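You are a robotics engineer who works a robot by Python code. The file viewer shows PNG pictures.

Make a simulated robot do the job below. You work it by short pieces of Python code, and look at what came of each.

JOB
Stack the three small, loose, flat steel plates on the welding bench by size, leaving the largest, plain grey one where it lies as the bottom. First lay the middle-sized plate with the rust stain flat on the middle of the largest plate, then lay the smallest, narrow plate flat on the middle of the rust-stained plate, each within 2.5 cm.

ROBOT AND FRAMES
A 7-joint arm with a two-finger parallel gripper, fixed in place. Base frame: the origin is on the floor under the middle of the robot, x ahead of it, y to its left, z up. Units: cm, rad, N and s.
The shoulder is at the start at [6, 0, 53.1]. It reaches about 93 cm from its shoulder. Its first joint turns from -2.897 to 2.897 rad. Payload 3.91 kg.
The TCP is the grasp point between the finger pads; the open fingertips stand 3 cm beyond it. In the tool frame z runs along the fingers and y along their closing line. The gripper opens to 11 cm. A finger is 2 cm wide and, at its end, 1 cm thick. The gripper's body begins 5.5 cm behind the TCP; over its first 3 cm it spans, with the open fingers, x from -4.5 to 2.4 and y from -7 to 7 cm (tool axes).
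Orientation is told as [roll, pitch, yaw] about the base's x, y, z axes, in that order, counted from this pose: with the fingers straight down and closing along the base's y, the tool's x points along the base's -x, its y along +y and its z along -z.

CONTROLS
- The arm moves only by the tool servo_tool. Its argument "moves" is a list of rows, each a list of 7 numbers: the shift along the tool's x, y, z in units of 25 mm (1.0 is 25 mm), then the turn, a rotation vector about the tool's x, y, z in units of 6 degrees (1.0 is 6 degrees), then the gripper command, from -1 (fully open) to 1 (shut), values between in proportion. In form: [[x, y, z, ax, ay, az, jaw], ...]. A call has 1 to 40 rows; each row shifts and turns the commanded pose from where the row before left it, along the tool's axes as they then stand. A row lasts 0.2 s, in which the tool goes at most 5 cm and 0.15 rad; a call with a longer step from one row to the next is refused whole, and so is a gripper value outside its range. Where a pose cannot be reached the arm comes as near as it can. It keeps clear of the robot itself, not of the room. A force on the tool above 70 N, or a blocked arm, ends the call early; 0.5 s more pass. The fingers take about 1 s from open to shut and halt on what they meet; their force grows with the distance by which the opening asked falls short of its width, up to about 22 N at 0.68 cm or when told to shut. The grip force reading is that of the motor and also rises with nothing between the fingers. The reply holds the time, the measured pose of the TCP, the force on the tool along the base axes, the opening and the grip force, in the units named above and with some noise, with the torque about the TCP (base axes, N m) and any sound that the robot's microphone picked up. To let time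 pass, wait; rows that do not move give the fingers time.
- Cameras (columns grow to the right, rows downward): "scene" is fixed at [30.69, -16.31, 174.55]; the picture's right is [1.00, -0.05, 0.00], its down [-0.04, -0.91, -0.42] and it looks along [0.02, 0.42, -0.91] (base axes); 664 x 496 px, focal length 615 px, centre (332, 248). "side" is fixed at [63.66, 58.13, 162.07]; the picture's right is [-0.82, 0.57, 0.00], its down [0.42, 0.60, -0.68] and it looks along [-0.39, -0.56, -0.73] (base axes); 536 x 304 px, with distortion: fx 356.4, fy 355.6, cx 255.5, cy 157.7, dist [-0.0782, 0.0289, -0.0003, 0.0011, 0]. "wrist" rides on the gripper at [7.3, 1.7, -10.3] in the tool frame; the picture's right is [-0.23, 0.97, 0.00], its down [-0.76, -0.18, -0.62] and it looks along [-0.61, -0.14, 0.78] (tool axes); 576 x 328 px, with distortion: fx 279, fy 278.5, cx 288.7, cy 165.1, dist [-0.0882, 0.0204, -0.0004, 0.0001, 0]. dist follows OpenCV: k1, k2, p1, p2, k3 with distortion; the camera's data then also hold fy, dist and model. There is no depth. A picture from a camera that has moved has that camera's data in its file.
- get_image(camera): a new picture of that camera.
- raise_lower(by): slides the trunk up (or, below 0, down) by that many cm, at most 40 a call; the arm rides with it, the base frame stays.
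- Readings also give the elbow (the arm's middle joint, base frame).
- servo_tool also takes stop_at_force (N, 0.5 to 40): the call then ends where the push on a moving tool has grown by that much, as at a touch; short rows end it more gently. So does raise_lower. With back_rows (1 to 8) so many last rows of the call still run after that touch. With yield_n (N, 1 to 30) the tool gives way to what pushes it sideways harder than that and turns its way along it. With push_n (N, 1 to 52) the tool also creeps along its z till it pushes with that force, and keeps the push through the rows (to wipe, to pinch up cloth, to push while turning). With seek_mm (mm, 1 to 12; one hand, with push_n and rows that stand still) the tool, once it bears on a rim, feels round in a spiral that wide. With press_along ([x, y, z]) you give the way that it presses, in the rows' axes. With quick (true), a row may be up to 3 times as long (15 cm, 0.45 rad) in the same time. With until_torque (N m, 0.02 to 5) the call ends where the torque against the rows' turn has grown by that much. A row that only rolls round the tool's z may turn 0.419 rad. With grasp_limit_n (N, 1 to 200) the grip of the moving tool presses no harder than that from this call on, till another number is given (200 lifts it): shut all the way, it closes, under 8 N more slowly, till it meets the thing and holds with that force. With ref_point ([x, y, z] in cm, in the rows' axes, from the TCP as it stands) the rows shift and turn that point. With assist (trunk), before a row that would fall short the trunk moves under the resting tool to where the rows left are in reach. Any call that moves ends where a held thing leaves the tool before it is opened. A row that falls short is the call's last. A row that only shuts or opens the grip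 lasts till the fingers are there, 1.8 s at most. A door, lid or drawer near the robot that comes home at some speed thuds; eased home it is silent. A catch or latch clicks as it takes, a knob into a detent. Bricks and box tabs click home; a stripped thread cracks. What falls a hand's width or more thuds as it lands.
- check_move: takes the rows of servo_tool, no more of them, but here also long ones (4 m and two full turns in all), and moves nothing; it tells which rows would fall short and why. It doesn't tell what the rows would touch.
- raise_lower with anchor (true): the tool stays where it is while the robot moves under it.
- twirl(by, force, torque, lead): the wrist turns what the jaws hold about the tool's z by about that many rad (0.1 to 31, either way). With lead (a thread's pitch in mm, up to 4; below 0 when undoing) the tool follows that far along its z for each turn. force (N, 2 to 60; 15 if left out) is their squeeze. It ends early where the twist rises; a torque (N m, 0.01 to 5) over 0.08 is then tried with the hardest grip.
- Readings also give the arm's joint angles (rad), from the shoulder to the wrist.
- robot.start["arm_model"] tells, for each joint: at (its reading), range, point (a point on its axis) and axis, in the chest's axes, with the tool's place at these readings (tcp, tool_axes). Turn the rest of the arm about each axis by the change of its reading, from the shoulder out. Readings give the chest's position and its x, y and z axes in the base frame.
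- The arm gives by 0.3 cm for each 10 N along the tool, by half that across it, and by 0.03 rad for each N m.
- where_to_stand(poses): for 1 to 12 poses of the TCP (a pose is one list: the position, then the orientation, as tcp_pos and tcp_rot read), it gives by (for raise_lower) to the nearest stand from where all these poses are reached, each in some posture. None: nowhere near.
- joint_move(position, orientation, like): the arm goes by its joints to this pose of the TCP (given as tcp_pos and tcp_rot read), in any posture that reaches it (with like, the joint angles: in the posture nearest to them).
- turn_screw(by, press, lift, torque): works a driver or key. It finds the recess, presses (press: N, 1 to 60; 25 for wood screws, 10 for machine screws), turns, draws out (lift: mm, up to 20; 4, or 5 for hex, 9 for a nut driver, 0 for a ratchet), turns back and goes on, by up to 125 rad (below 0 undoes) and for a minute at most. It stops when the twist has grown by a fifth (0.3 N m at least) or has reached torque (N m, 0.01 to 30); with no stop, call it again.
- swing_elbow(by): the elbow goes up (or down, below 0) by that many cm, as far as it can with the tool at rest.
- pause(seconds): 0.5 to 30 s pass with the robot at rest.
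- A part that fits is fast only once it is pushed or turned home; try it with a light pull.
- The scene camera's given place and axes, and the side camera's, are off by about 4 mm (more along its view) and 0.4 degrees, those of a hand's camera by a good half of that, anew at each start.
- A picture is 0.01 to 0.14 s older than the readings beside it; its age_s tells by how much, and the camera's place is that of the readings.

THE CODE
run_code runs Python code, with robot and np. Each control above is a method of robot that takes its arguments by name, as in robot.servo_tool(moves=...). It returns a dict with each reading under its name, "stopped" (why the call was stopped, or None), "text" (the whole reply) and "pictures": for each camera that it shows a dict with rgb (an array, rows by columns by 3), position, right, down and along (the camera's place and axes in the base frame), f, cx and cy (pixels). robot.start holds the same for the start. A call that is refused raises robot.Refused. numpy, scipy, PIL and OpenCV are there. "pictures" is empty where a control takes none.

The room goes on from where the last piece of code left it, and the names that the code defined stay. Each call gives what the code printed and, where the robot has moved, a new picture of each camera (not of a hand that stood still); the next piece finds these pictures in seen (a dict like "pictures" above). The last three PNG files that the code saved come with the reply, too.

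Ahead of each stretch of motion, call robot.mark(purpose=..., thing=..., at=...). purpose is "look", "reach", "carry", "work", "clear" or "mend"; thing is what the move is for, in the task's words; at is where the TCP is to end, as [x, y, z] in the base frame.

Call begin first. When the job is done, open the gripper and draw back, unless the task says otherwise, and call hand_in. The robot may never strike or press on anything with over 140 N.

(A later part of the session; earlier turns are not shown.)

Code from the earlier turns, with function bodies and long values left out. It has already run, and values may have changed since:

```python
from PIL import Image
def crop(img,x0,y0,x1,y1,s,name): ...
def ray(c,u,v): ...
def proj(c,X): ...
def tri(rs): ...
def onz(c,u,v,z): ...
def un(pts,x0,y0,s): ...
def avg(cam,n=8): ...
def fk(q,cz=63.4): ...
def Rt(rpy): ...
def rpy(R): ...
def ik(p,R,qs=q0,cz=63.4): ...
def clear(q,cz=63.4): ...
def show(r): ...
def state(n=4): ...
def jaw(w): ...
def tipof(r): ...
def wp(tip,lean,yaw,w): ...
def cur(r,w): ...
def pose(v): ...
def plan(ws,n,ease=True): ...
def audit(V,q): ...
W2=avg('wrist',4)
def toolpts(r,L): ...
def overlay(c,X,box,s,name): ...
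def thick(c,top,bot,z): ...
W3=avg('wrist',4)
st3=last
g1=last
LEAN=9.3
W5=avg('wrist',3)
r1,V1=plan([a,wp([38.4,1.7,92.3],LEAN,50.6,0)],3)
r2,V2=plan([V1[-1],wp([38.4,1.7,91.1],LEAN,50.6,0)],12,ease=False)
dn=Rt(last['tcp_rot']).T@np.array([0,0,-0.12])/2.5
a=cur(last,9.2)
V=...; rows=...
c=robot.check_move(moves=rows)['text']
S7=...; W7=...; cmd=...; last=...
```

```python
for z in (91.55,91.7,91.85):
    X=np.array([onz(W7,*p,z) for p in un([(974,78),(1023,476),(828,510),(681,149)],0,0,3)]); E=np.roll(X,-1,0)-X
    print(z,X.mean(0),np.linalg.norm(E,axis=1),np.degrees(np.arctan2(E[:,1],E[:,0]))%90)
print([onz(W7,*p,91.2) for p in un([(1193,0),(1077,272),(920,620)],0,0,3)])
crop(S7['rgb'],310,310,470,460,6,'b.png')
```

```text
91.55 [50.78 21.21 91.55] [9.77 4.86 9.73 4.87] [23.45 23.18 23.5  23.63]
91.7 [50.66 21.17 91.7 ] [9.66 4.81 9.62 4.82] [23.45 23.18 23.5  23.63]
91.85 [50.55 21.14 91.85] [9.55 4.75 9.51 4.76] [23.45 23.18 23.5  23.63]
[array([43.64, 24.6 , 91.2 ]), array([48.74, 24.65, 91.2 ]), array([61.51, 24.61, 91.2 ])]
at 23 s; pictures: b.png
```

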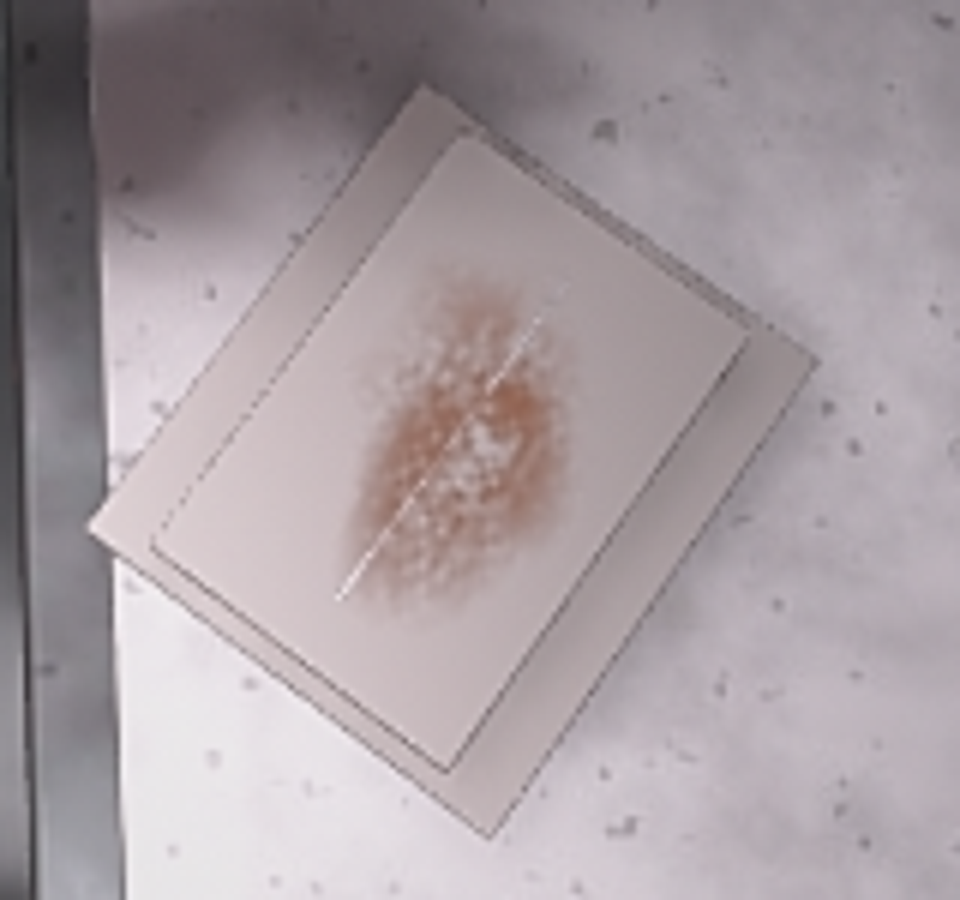

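```python
a=(cur(last,7.2)+cmd)/2
r1,V1=plan([a,wp([50.75,21.12,92.7],10,23.5,6.7),wp([50.98,21.25,91.9],9.5,23.5,6.3)],5)
r2,V2=plan([V1[-1],wp([50.98,21.25,90.7],9.5,23.5,6.3)],12,ease=False)
audit(V1[::2],last['joint angles'])
c=robot.check_move(moves=r1+r2)['text']; print(c)
if c.startswith('every row'):
    last=robot.servo_tool(moves=r1+r2,stop_at_force=3); print(last['text']); print(tipof(last))
    W8=avg('wrist',3); S8=avg('scene',3)
    crop(W8['rgb'],130,0,450,220,4,'a.png'); crop(S8['rgb'],410,205,510,285,10,'b.png')
```

```text
[49.99 20.65 93.53] [  0.06 -11.51  23.85] e 0.00 cl 11.3 [-0.65  0.31 -0.35  0.82  0.13  1.83 -0.05]
[50.51 20.97 93.09] [  0.01 -10.49  23.57] e 0.00 cl 10.3 [-0.64  0.34 -0.35  0.79  0.13  1.85 -0.04]
[50.92 21.22 92.22] [ 0.   -9.64 23.5 ] e 0.00 cl 9.9 [-0.63  0.35 -0.34  0.8   0.14  1.84 -0.04]
every row is in reach
clock: 26.1
tcp_pos: [50.53, 21.03, 94.41]
tcp_rot: [-0.001, -0.168, 0.41]
force: [-0.1, 0.1, 0.3]
ft_torque: [0.02, -0.04, -0.01]
width: 6.18
gripper_force: 0.1
joint angles: [-0.646, 0.323, -0.34, 0.864, 0.124, 1.801, -0.04]
elbow: [19.29, 8.24, 97.98]
joints allow a turn about the tool's z of: [3.142, -3.142]
trunk travel left (down, up): [-18.9, 0.1]
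chest position: [0.15, 0.17, 63.44]
chest axes: [[1.0, 0.0, -0.0018], [0.0, 1.0, -0.0022], [0.0018, 0.0022, 1.0]]
stopped in row 12: the force on the tool changed by as much as was asked; the commanded pose now lies on the row's line, as far along as the tool got
[50.99 21.23 91.45]
at 26 s; pictures: scene, wrist, side, a.png, b.png
```

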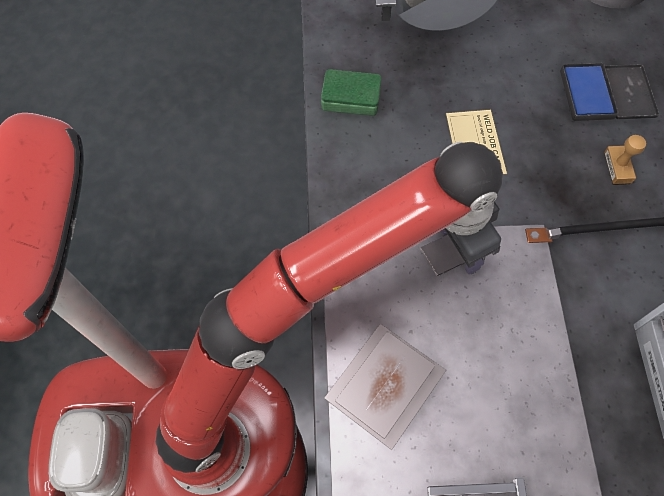

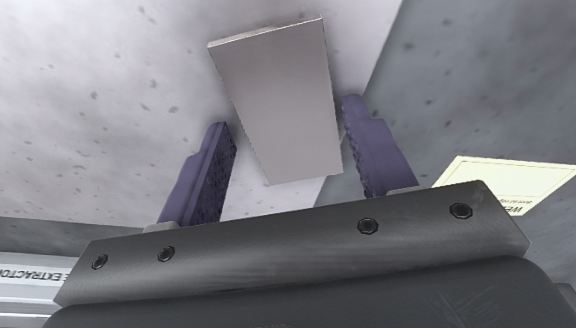

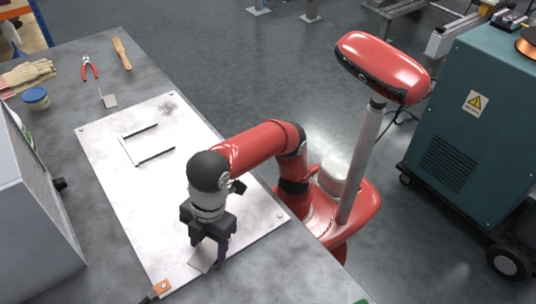

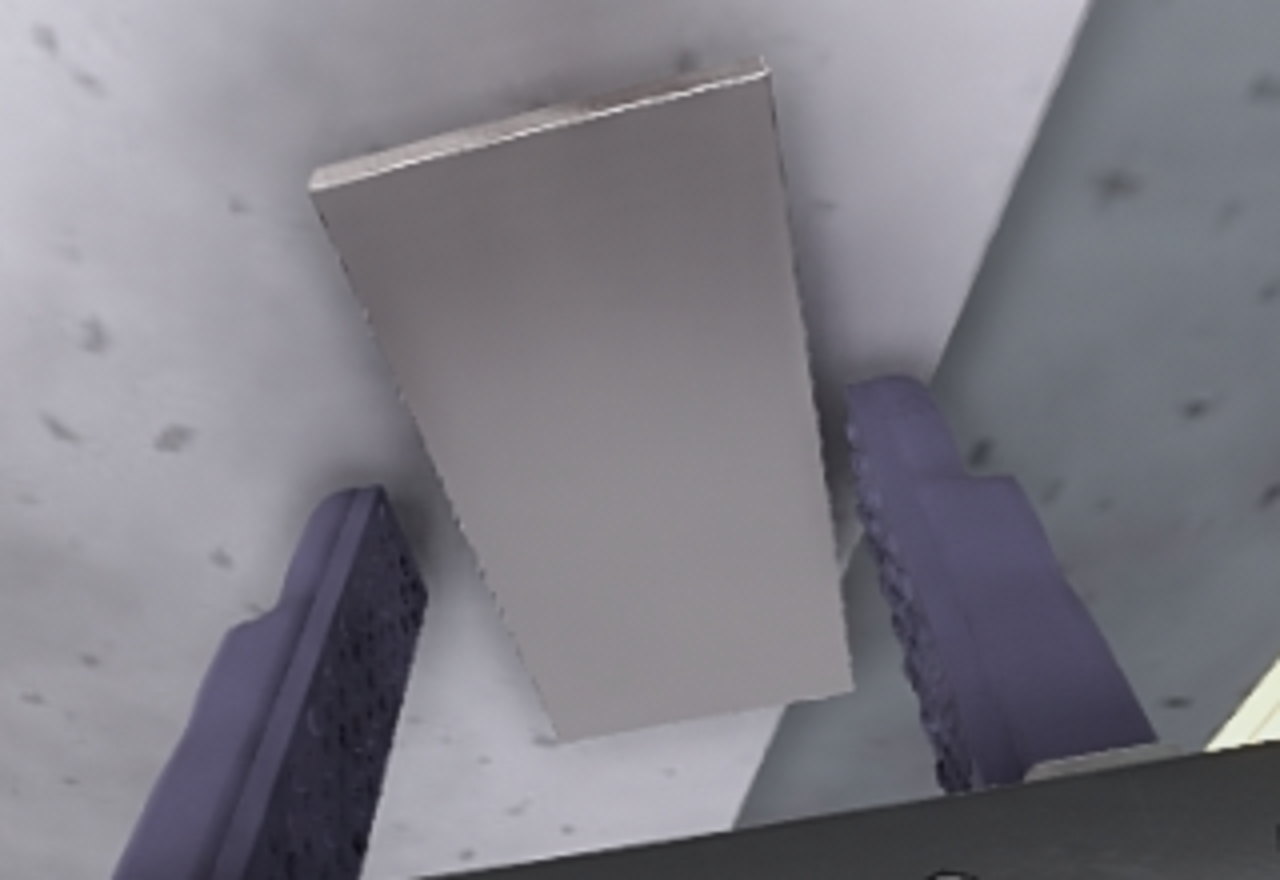

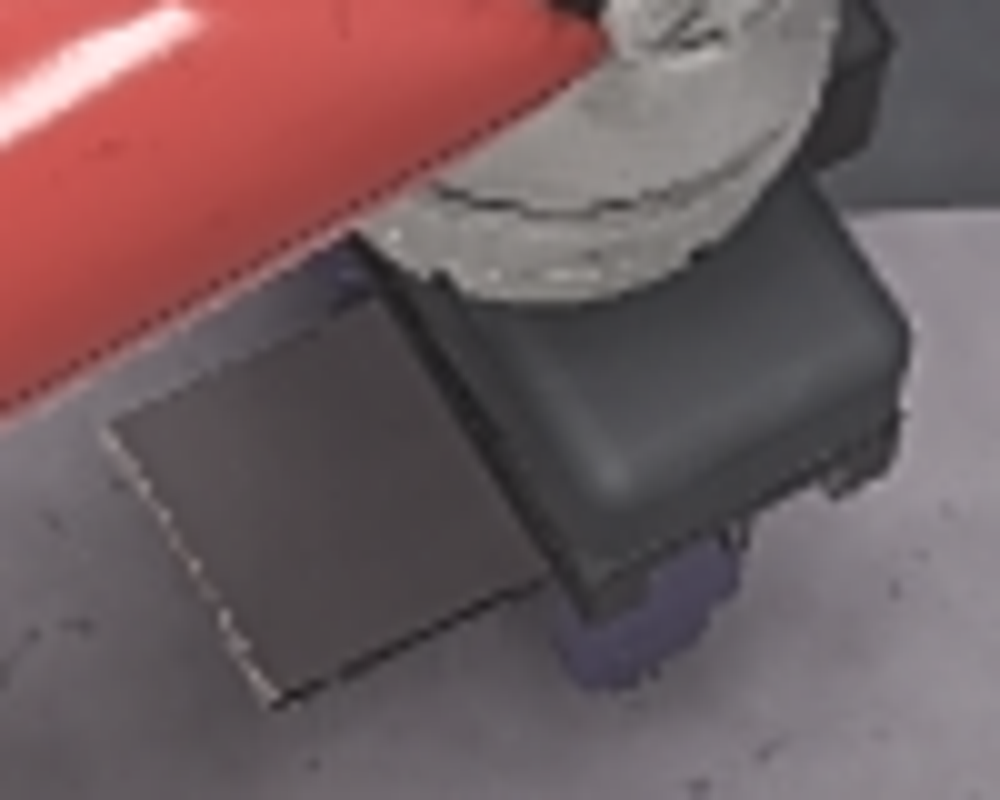

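```python
for z in (91.45,91.6,91.8):
    X=np.array([onz(W8,*p,z) for p in un([(769,70),(853,690),(557,743),(308,190)],130,0,4)]); E=np.roll(X,-1,0)-X
    print(z,X.mean(0),np.linalg.norm(E,axis=1),np.degrees(np.arctan2(E[:,1],E[:,0]))%90)
print(thick(W8,*un([(308,190),(316,169)],130,0,4),91.7), thick(W3,*un([(136,147),(151,125)],130,0,4),90.45))
for p,q in zip(un([(769,70),(853,690),(557,743),(308,190)],130,0,4),un([(974,78),(1023,476),(828,510),(681,149)],0,0,3)): print(tri([ray(W8,*p),ray(W7,*q)]))
```

```text
91.45 [50.93 21.23 91.45] [9.92 5.03 9.94 5.  ] [23.37 23.98 23.18 23.84]
91.6 [50.81 21.2  91.6 ] [9.8  4.97 9.81 4.94] [23.37 23.98 23.18 23.84]
91.8 [50.65 21.17 91.8 ] [9.63 4.88 9.64 4.85] [23.37 23.98 23.18 23.84]
(array([47.26, 17.03, 91.7 ]), np.float64(0.52), np.float64(0.09676537307129415)) (array([34.63, 29.79, 90.45]), np.float64(0.58), np.float64(0.038345101756093035))
(array([45.41, 21.57, 91.32]), [np.float64(0.018615819273864125), np.float64(0.0186158192738651)])
(array([53.11, 24.79, 92.69]), [np.float64(0.023649669212574276), np.float64(0.023649669212588327)])
(array([54.48, 20.63, 93.03]), [np.float64(0.03020594312146413), np.float64(0.03020594312146611)])
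(array([47.23, 17.04, 91.7 ]), [np.float64(0.023615212000019557), np.float64(0.023615212000026118)])
at 26 s; pictures: none, as the robot has not moved
```

```python
for dz in (0,0.15,0.3):
    X=np.array([onz(W3,*p,tipof(st3)[2]+dz) for p in un([(941,722),(490,797),(136,147),(914,40)],130,0,4)])
    e=(X[1]-X[2]); e/=np.linalg.norm(e)
    Y=np.array([onz(W8,*p,tipof(last)[2]+dz) for p in un([(769,70),(853,690),(557,743),(308,190)],130,0,4)])
    print(dz,np.linalg.norm(np.diff(X[:3],axis=0),axis=1)/[8,12]*100,np.cross(e,X[3]-X[2])[2]/8*100,np.linalg.norm(np.roll(Y,-1,0)-Y,axis=1)/[10,5,10,5]*100)
print(W3['position']-tipof(st3),W8['position']-tipof(last))
for r in (st3,g1,last): 
    p,R,_=fk(np.array(r['joint angles']),r['chest position'][2]); print(p+3*R[:,2],tipof(r))
```

```text
0 [102.79 102.54] 102.74839924724904 [ 99.21 100.68  99.34 100.01]
0.15 [101.51 101.27] 101.47040704578889 [97.94 99.39 98.07 98.74]
0.3 [100.23  99.99] 100.19241484432877 [96.68 98.1  96.8  97.46]
[-9.15  2.6  12.06] [-9.35 -2.16 11.75]
[40.72 33.05 90.4 ] [40.93 33.24 90.1 ]
[40.74 33.09 90.37] [40.91 33.25 90.12]
[50.69 21.14 91.56] [50.99 21.23 91.45]
at 26 s; pictures: none, as the robot has not moved
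```

```python
dn=Rt(last['tcp_rot']).T@np.array([0,0,-0.15])/2.5; j=jaw(6.3)
last=robot.servo_tool(moves=[[*map(float,dn),0,0,0,j],[0,0,0,0,0,0,j],[0,0,0,0,0,0,j]]); print(last['text']); print(tipof(last))
W9=avg('wrist',3); crop(W9['rgb'],130,0,450,220,4,'a.png')
```

```text
clock: 26.7
tcp_pos: [50.52, 21.02, 94.42]
tcp_rot: [-0.001, -0.171, 0.41]
force: [1.9, 0.8, 4.1]
mean force: [0.91, 0.99, 4.8]
ft_torque: [0.02, -0.06, -0.02]
width: 6.18
gripper_force: 0.1
joint angles: [-0.648, 0.319, -0.34, 0.871, 0.122, 1.794, -0.04]
elbow: [18.68, 8.13, 97.69]
joints allow a turn about the tool's z of: [3.142, -2.967]
trunk travel left (down, up): [-18.9, 0.1]
chest position: [0.14, 0.17, 63.45]
chest axes: [[1.0, 0.0, -0.0016], [0.0, 1.0, -0.0022], [0.0016, 0.0022, 1.0]]
[50.99 21.22 91.46]
at 27 s; pictures: scene, wrist, side, a.png
```

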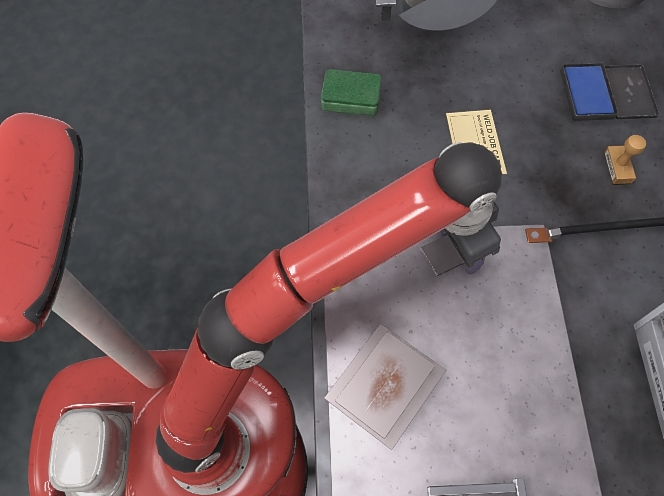

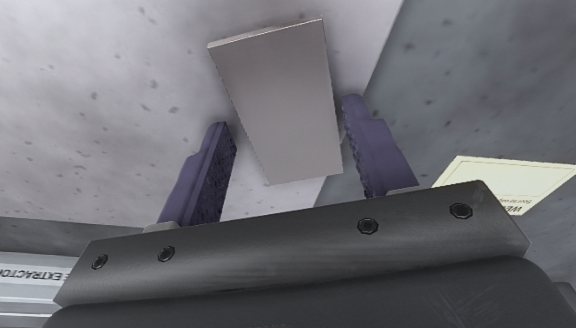

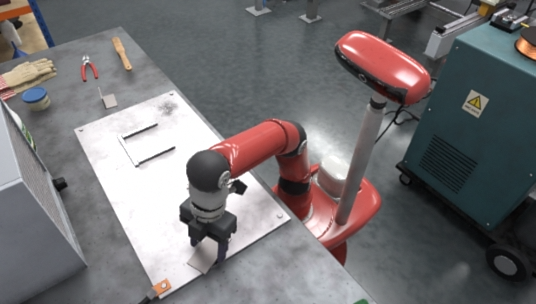

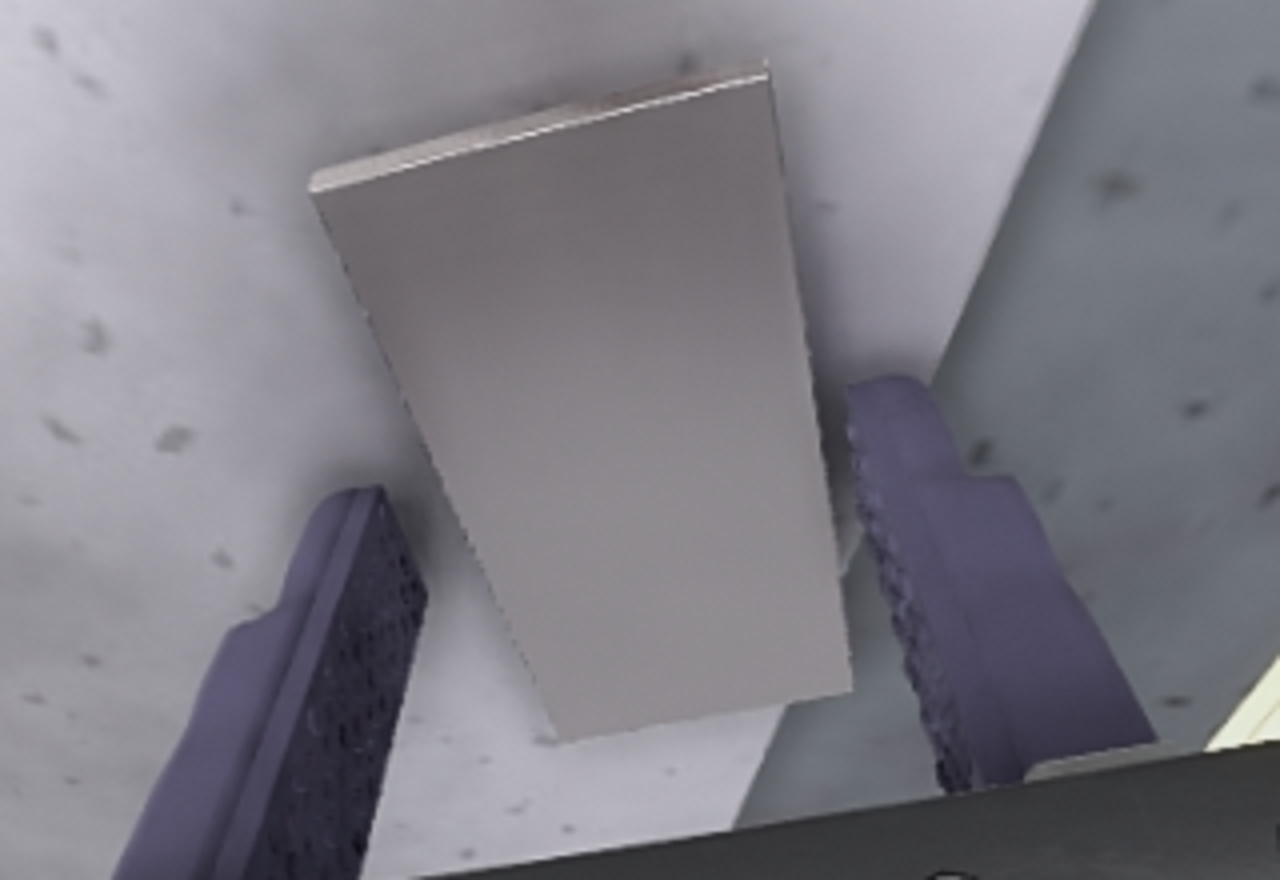

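```python
up=Rt(last['tcp_rot']).T@np.array([0,0,0.09])/2.5
last=robot.servo_tool(moves=[[*map(float,up),0,0,0,jaw(5.4)],[0,0,0,0,0,0,1]]); print(last['text']); print(tipof(last)); g2=last
W10=avg('wrist',3); crop(W10['rgb'],130,0,450,220,4,'a.png')
```

```text
clock: 28.0
tcp_pos: [50.5, 21.05, 94.42]
tcp_rot: [0.001, -0.163, 0.41]
force: [0.4, 0.1, 3.1]
ft_torque: [-0.04, -0.01, 0.01]
width: 4.96
gripper_force: 21.9
joint angles: [-0.642, 0.326, -0.339, 0.859, 0.126, 1.808, -0.04]
elbow: [18.98, 8.31, 97.87]
joints allow a turn about the tool's z of: [3.142, -3.142]
trunk travel left (down, up): [-18.9, 0.1]
chest position: [0.14, 0.17, 63.44]
chest axes: [[1.0, 0.0001, -0.0016], [-0.0001, 1.0, -0.0021], [0.0016, 0.0021, 1.0]]
[50.95 21.25 91.46]
at 28 s; pictures: scene, wrist, side, a.png
```

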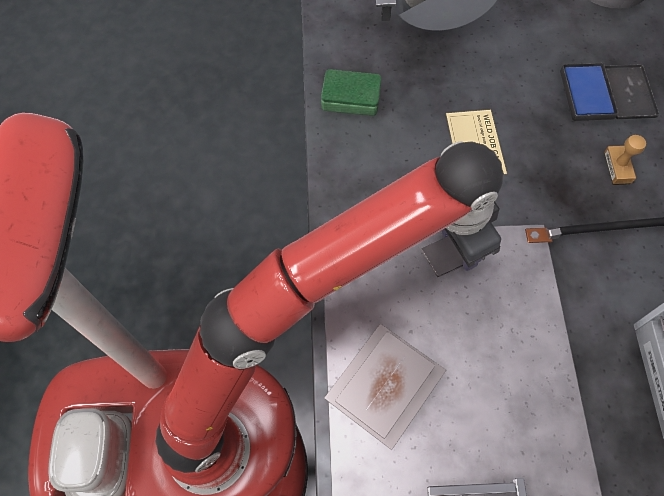

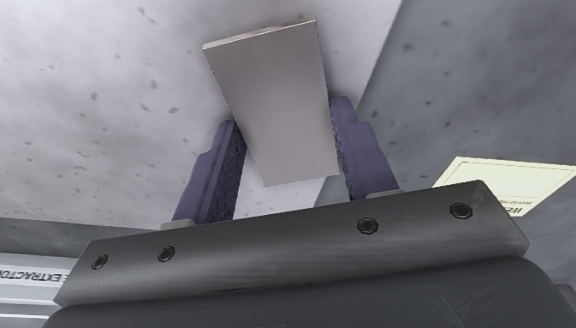

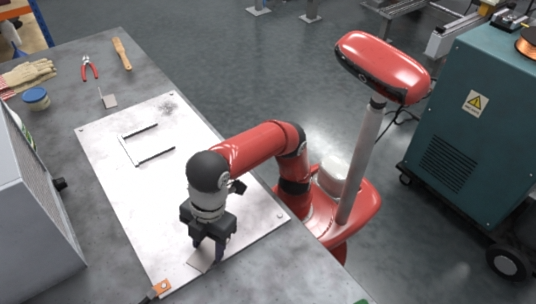

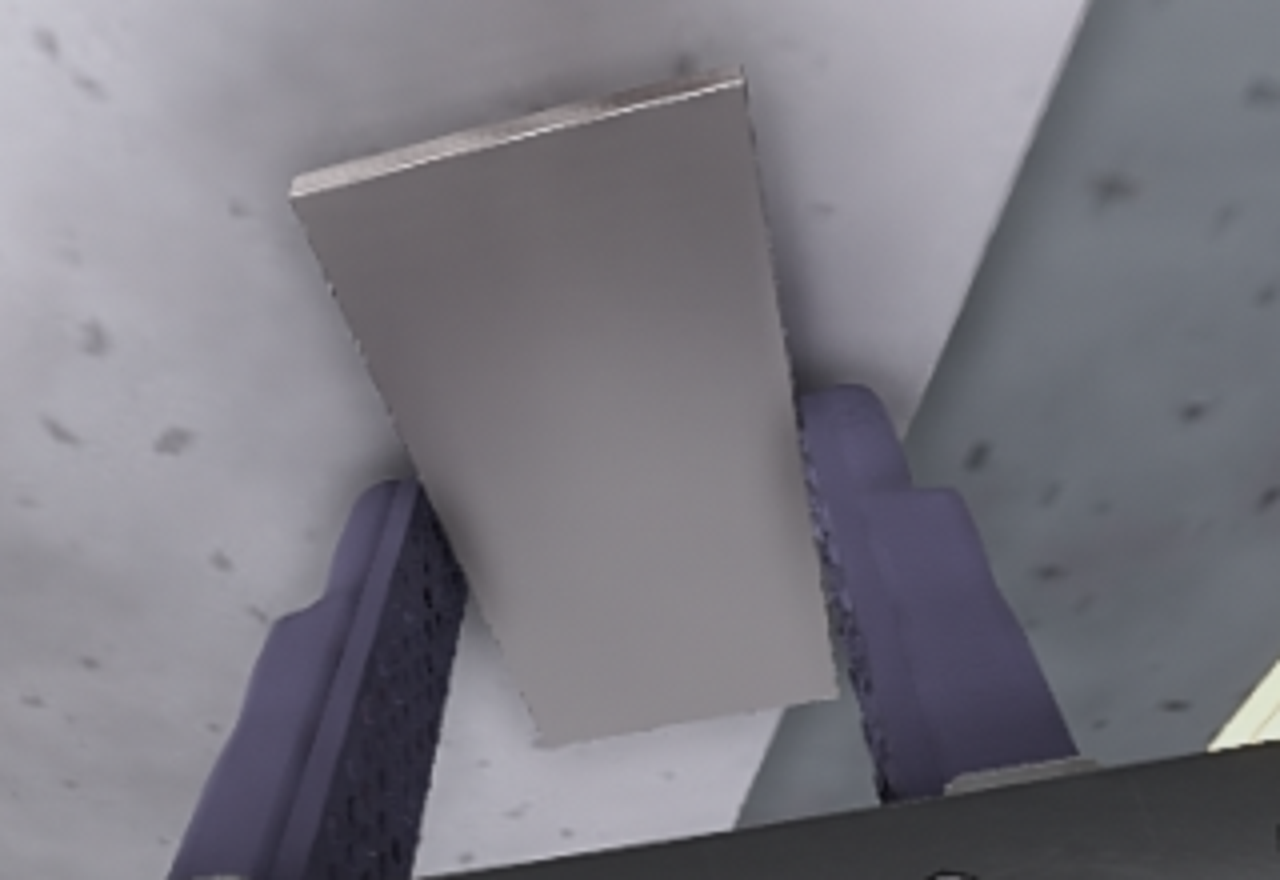

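```python
LEAN=9.4
a=wp(tipof(last)-[0,0,0.07],LEAN,23.5,0)
rows,V=plan([a,wp([50.85,21.15,92.1],LEAN,23.5,0),wp([49.9,19.9,93.2],LEAN,24.5,0)],6)
audit(V[::2],last['joint angles'])
c=robot.check_move(moves=rows)['text']; print(c)
if c.startswith('every row'):
    robot.mark(purpose='carry',thing='smallest, narrow plate',at=[38.1,1.4,95.5])
    last=robot.servo_tool(moves=rows); print(last['text']); print(tipof(last)); cmd=V[-1].copy()
    W11=avg('wrist',3); crop(W11['rgb'],130,0,450,220,4,'a.png')
```

```text
[50.95 21.25 91.39] [ 0.  -9.4 23.5] e 0.00 cl 10.1 [-0.64  0.34 -0.34  0.84  0.13  1.81 -0.04]
[50.83 21.13 92.16] [ 0.  -9.4 23.5] e 0.00 cl 9.9 [-0.63  0.35 -0.34  0.8   0.13  1.84 -0.04]
[50.39 20.56 92.92] [ 0.   -9.4  23.92] e 0.00 cl 10.2 [-0.62  0.34 -0.34  0.79  0.13  1.87 -0.06]
[49.9 19.9 93.2] [ 0.  -9.4 24.5] e 0.00 cl 10.8 [-0.62  0.32 -0.34  0.81  0.13  1.86 -0.07]
every row is in reach
clock: 29.6
tcp_pos: [49.37, 19.76, 96.12]
tcp_rot: [0.001, -0.166, 0.425]
force: [1.0, 0.1, 0.2]
ft_torque: [0.01, 0.02, -0.01]
width: 4.97
gripper_force: 0.0
joint angles: [-0.627, 0.305, -0.339, 0.831, 0.126, 1.852, -0.068]
elbow: [18.77, 7.47, 98.11]
joints allow a turn about the tool's z of: [3.142, -2.967]
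trunk travel left (down, up): [-18.9, 0.1]
chest position: [0.14, 0.16, 63.44]
chest axes: [[1.0, 0.0, -0.0016], [0.0, 1.0, -0.0021], [0.0016, 0.0021, 1.0]]
[49.82 19.97 93.16]
at 30 s; pictures: scene, wrist, side, a.png
```

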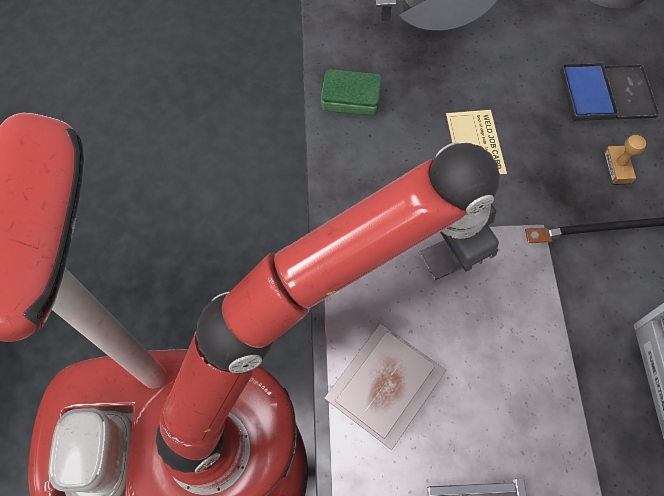

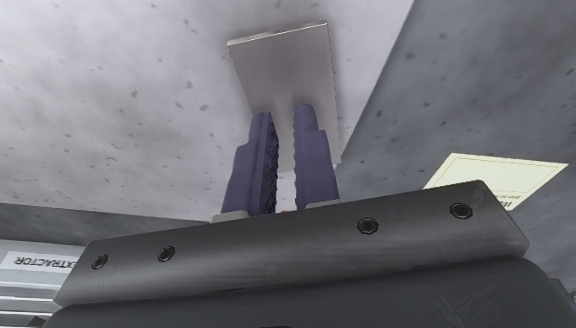

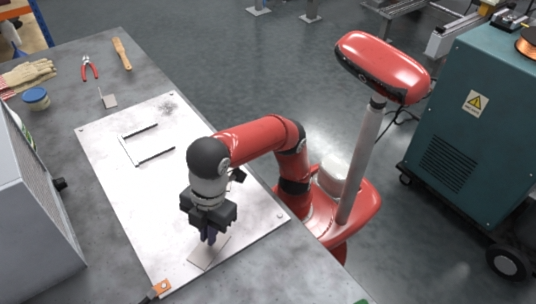

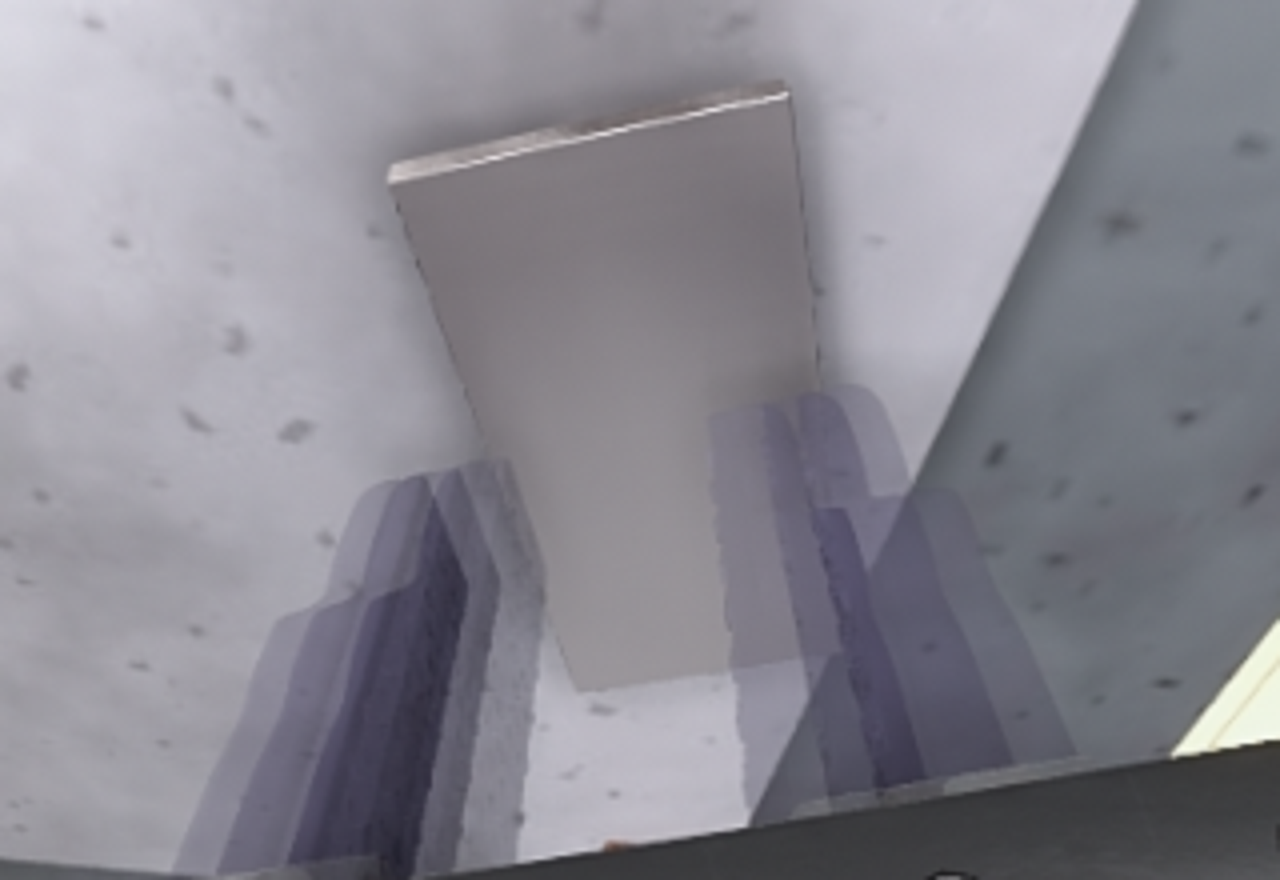

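```python
W12=avg('wrist',4); S12=avg('scene',4); D12=avg('side',4); st12=last
crop(W12['rgb'],130,0,450,220,4,'a.png')
def band(c,tops,bots,z):
    A,B=[onz(c,*p,z) for p in tops]; n=np.cross(B-A,[0,0,1]); out=[]
    for p in bots:
        o,r=ray(c,*p); out.append(z-(o+r*((A-o)@n)/(r@n))[2])
    return np.array(out)
print('small',band(W2,un([(1110,265),(1425,412)],0,150,6),un([(1120,245),(1465,407)],0,150,6),91.5))
print('mat',band(W2,un([(1185,95),(1470,405)],0,150,6),un([(1198,55),(1510,400)],0,150,6),91.1))
print('large',band(W2,un([(0,150),(231,503)],0,150,6),un([(17,108),(249,478)],0,150,6),91.6))
crop(W2['rgb'],170,170,260,230,12,'b.png')
a=np.array(Image.fromarray(W5['rgb'].astype('uint8')).crop((180,105,250,175)).resize((700,700),Image.BICUBIC))
b=np.array(Image.fromarray(W10['rgb'].astype('uint8')).crop((200,100,270,170)).resize((700,700),Image.BICUBIC))
Image.fromarray(np.clip(np.hstack([a,b])*1.6,0,255).astype('uint8')).save('c.png')
```

```text
small [0.39 0.43]
mat [0.76 0.91]
large [0.53 0.56]
at 30 s; pictures: a.png, b.png, c.png
```

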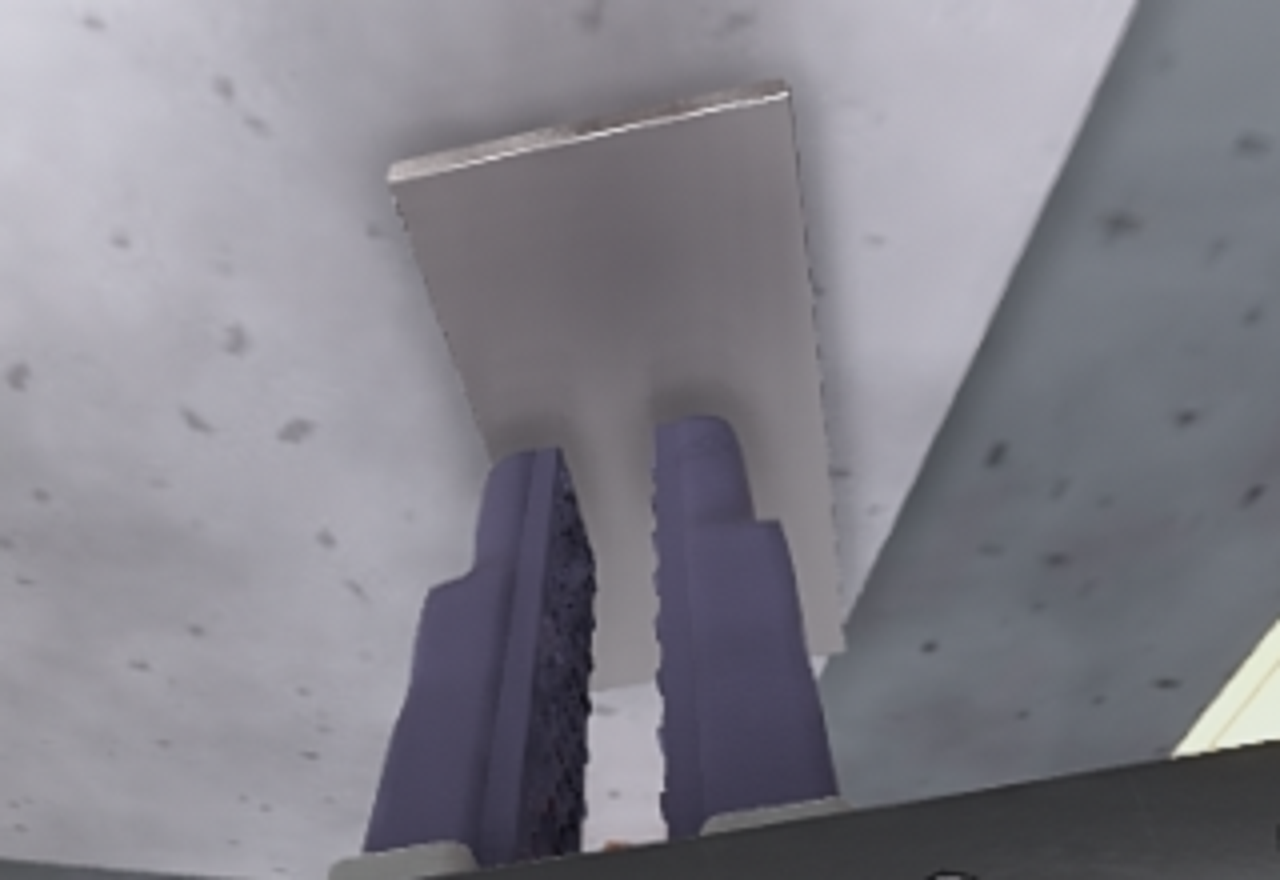

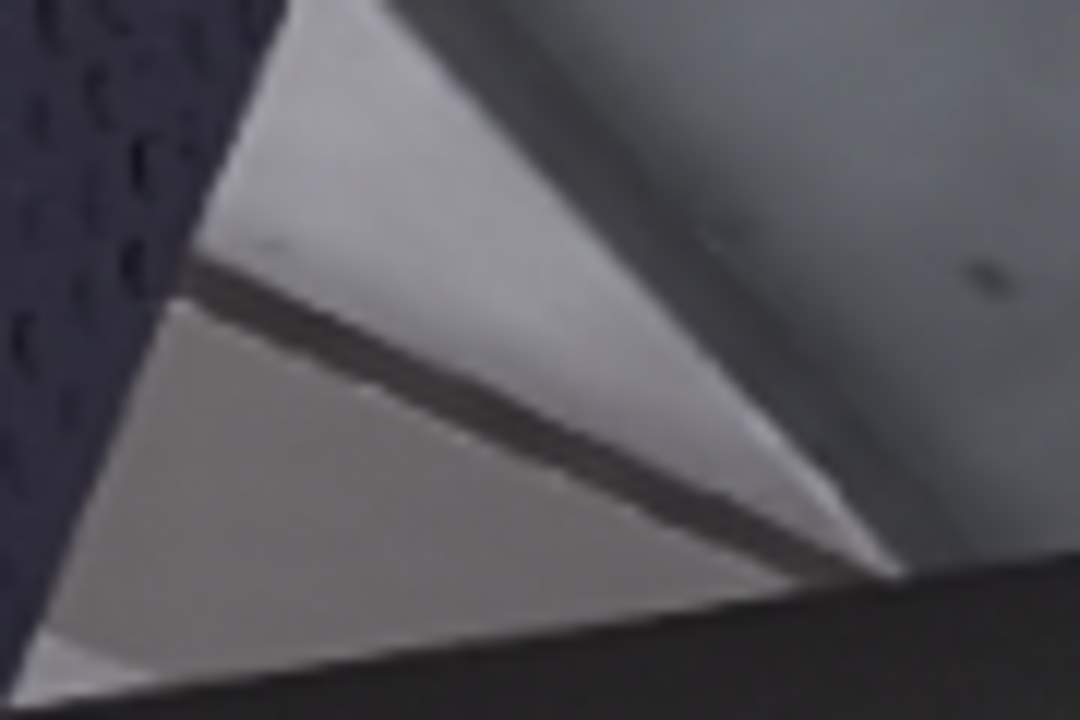

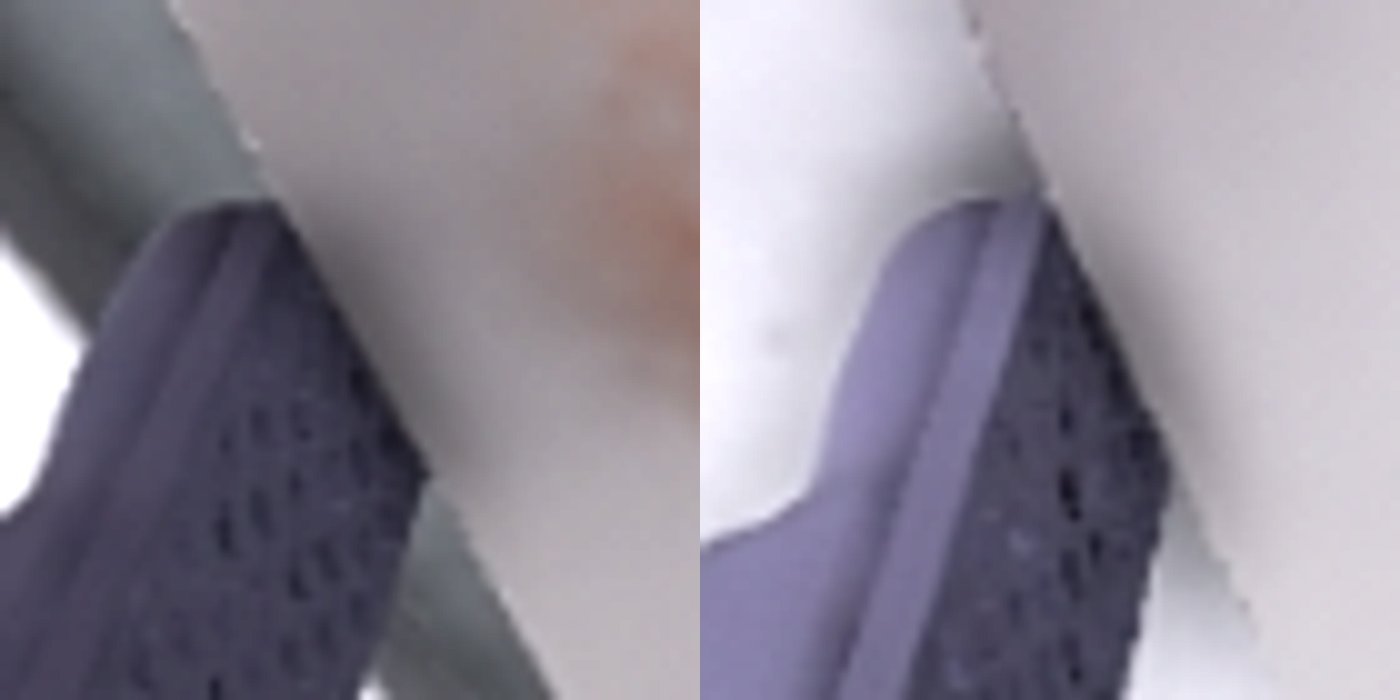

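```python
for z in (91.3,91.45,91.6):
    X=np.array([onz(W12,*p,z) for p in un([(791,92),(845,651),(578,693),(386,183)],130,0,4)]); E=np.roll(X,-1,0)-X
    print(z,X.mean(0),np.linalg.norm(E,axis=1),np.degrees(np.arctan2(E[:,1],E[:,0]))%90)
C=np.array([50.05,20.0]); qn=np.array(last['joint angles'])
for lean in (0,1,2,3,4,5):
    out=[]
    for tip in ([*C,91.3],[*C,91.9],[C[0]-0.9,C[1]-0.45,92.2],[C[0]-2,C[1]-2,92.4]):
        w=wp(tip,lean,26.5,6.3); q,e=ik(*pose(w),qn,63.33)
        rr,_=plan([cmd,w],2)
        out.append(f"e{e:.2f} q6 {q[5]:.2f} cl {clear(q):.1f} "+robot.check_move(moves=rr)['text'][:60].replace('\n',' '))
    print(lean,' | '.join(out))
```

```text
91.3 [50.65 20.53 91.3 ] [10.01  4.98  9.96  5.04] [22.57 22.34 22.96 22.98]
91.45 [50.54 20.5  91.45] [9.9  4.92 9.85 4.99] [22.57 22.34 22.96 22.98]
91.6 [50.43 20.47 91.6 ] [9.79 4.87 9.74 4.93] [22.57 22.34 22.96 22.98]
0 e0.49 q6 2.01 cl 7.2 every row is in reach | e0.88 q6 2.01 cl 7.4 every row is in reach | e0.72 q6 2.01 cl 8.3 every row is in reach | e0.32 q6 2.01 cl 9.5 every row is in reach
1 e0.12 q6 2.01 cl 7.2 every row is in reach | e0.51 q6 2.01 cl 7.4 every row is in reach | e0.35 q6 2.01 cl 8.3 every row is in reach | e0.00 q6 2.01 cl 9.8 every row is in reach
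2 e0.00 q6 1.99 cl 7.8 every row is in reach | e0.14 q6 2.01 cl 7.3 every row is in reach | e0.00 q6 2.01 cl 8.5 every row is in reach | e0.00 q6 1.98 cl 10.3 every row is in reach
3 e0.00 q6 1.96 cl 8.4 every row is in reach | e0.00 q6 1.99 cl 7.9 every row is in reach | e0.00 q6 1.98 cl 9.1 every row is in reach | e0.00 q6 1.95 cl 10.8 every row is in reach
4 e0.00 q6 1.93 cl 8.9 every row is in reach | e0.00 q6 1.96 cl 8.5 every row is in reach | e0.00 q6 1.95 cl 9.6 every row is in reach | e0.00 q6 1.93 cl 11.2 every row is in reach
5 e0.00 q6 1.90 cl 9.4 every row is in reach | e0.00 q6 1.93 cl 9.1 every row is in reach | e0.00 q6 1.92 cl 10.1 every row is in reach | e0.00 q6 1.90 cl 11.6 every row is in reach
at 30 s; pictures: scene, wrist, side
```

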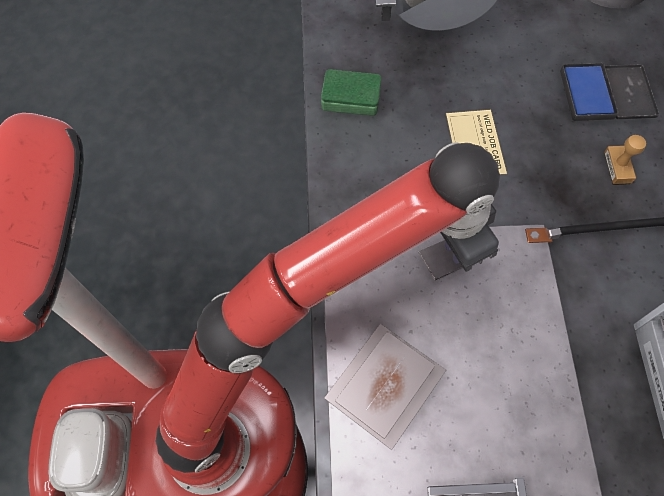

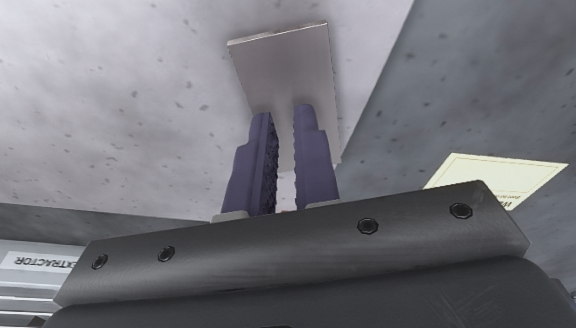

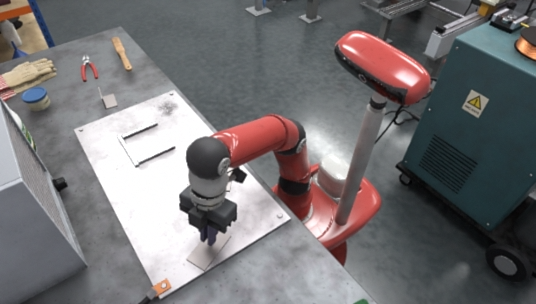

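```python
a=cmd.copy(); a[6]=6.4; a[:3]=(cmd[:3]+tipof(last))/2
G=[50.55,20.78]
r1,V1=plan([a,wp([50.35,20.55,92.6],6,23.3,6.4),wp([*G,92.0],3.3,22.7,6.4),wp([*G,91.6],2,22.7,6.4)],9)
r2,V2=plan([V1[-1],wp([*G,90.7],2,22.7,6.4)],10,ease=False)
audit(V1[1::2],last['joint angles'])
c=robot.check_move(moves=r1+r2)['text']; print(c)
if c.startswith('every row'):
    robot.mark(purpose='mend',thing='smallest, narrow plate',at=[50.45,20.75,94.3])
    last=robot.servo_tool(moves=r1+r2,stop_at_force=3); print(last['text']); print(tipof(last))
    W13=avg('wrist',3); crop(W13['rgb'],130,0,450,220,4,'a.png')
```

```text
[49.94 20.03 93.12] [ 0.   -8.98 24.32] e 0.00 cl 10.5 [-0.62  0.33 -0.34  0.8   0.13  1.87 -0.07]
[50.19 20.35 92.86] [ 0.   -7.4  23.73] e 0.00 cl 9.4 [-0.61  0.37 -0.34  0.75  0.14  1.92 -0.06]
[50.43 20.64 92.44] [ 0.   -5.22 23.07] e 0.00 cl 8.0 [-0.6   0.41 -0.34  0.68  0.16  1.97 -0.04]
[50.55 20.78 91.95] [ 0.   -3.12 22.7 ] e 0.06 cl 6.7 [-0.44  0.44 -0.01  0.64  0.    2.01  0.04]
[50.55 20.78 91.6 ] [ 0.  -2.  22.7] e 0.24 cl 6.7 [-0.44  0.44 -0.    0.66  0.    2.01  0.04]
every row is in reach
clock: 33.6
tcp_pos: [50.57, 20.79, 94.37]
tcp_rot: [-0.002, -0.034, 0.397]
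force: [-1.1, 0.2, 0.0]
ft_torque: [-0.01, 0.01, 0.0]
width: 6.46
gripper_force: 0.1
joint angles: [-0.431, 0.433, 0.005, 0.665, -0.002, 2.007, 0.04]
elbow: [23.54, 7.87, 95.49]
joints allow a turn about the tool's z of: [2.967, -3.142]
trunk travel left (down, up): [-18.9, 0.1]
chest position: [0.17, 0.17, 63.4]
chest axes: [[1.0, 0.0, -0.0021], [0.0, 1.0, -0.0022], [0.0021, 0.0022, 1.0]]
stopped in row 14: the force on the tool changed by as much as was asked; the commanded pose now lies on the row's line, as far along as the tool got
[50.67 20.82 91.37]
at 34 s; pictures: scene, wrist, side, a.png
```

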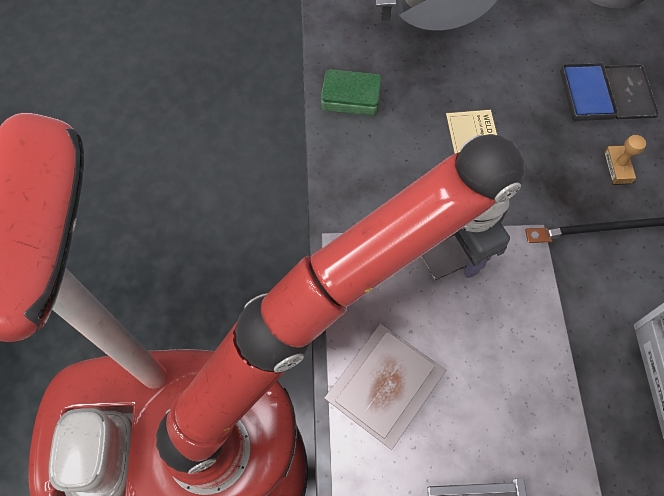

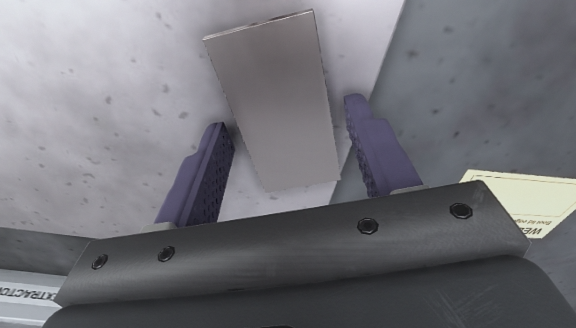

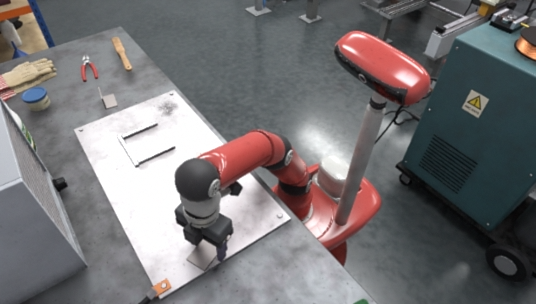

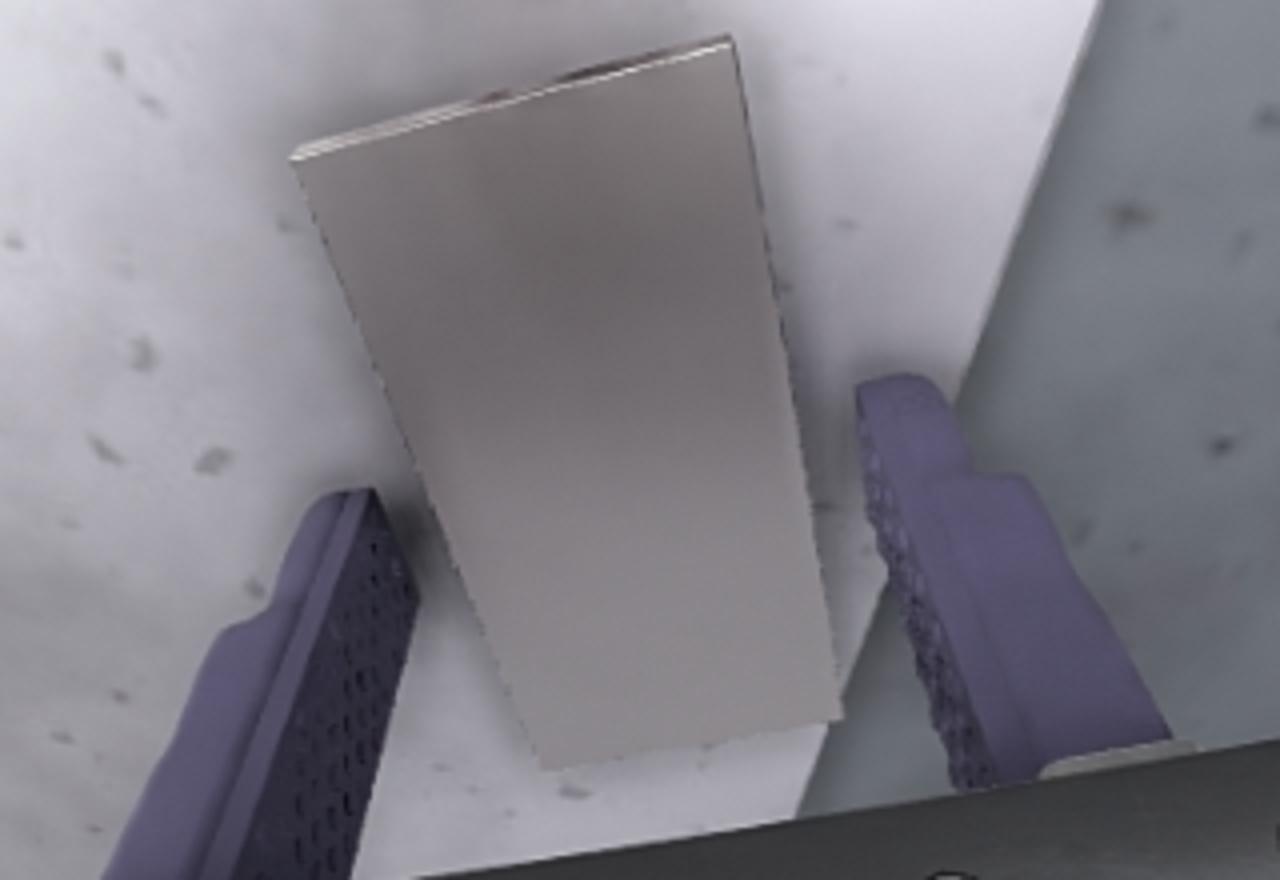

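```python
for z in (91.3,91.45,91.6):
    X=np.array([onz(W13,*p,z) for p in un([(734,39),(844,718),(545,773),(288,160)],130,0,4)]); E=np.roll(X,-1,0)-X
    print(z,X.mean(0),np.linalg.norm(E,axis=1),np.degrees(np.arctan2(E[:,1],E[:,0]))%90)
last=robot.servo_tool(moves=[[0,0,0.06/2.5,0,0,0,jaw(5.5)],[0,0,0,0,0,0,1],[0,0,0,0,0,0,1]]); print(last['text']); print(tipof(last)); g2=last
W14=avg('wrist',3); crop(W14['rgb'],130,0,450,220,4,'a.png')
```

```text
91.3 [50.74 20.54 91.3 ] [10.06  4.99 10.1   5.06] [22.77 23.75 23.19 23.28]
91.45 [50.65 20.53 91.45] [9.95 4.93 9.99 5.  ] [22.77 23.75 23.19 23.28]
91.6 [50.56 20.52 91.6 ] [9.83 4.87 9.87 4.95] [22.77 23.75 23.19 23.28]
clock: 34.7
tcp_pos: [50.55, 20.78, 94.35]
tcp_rot: [-0.002, -0.034, 0.397]
force: [0.3, -0.4, 2.2]
mean force: [0.15, -0.04, 2.73]
ft_torque: [0.08, -0.02, -0.02]
width: 4.96
gripper_force: 22.3
joint angles: [-0.433, 0.431, 0.005, 0.667, -0.003, 2.007, 0.04]
elbow: [23.54, 7.87, 95.49]
joints allow a turn about the tool's z of: [2.967, -3.142]
trunk travel left (down, up): [-18.9, 0.1]
chest position: [0.16, 0.17, 63.4]
chest axes: [[1.0, 0.0, -0.002], [0.0, 1.0, -0.0022], [0.002, 0.0022, 1.0]]
[50.65 20.81 91.35]
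at 35 s; pictures: scene, wrist, side, a.png
```

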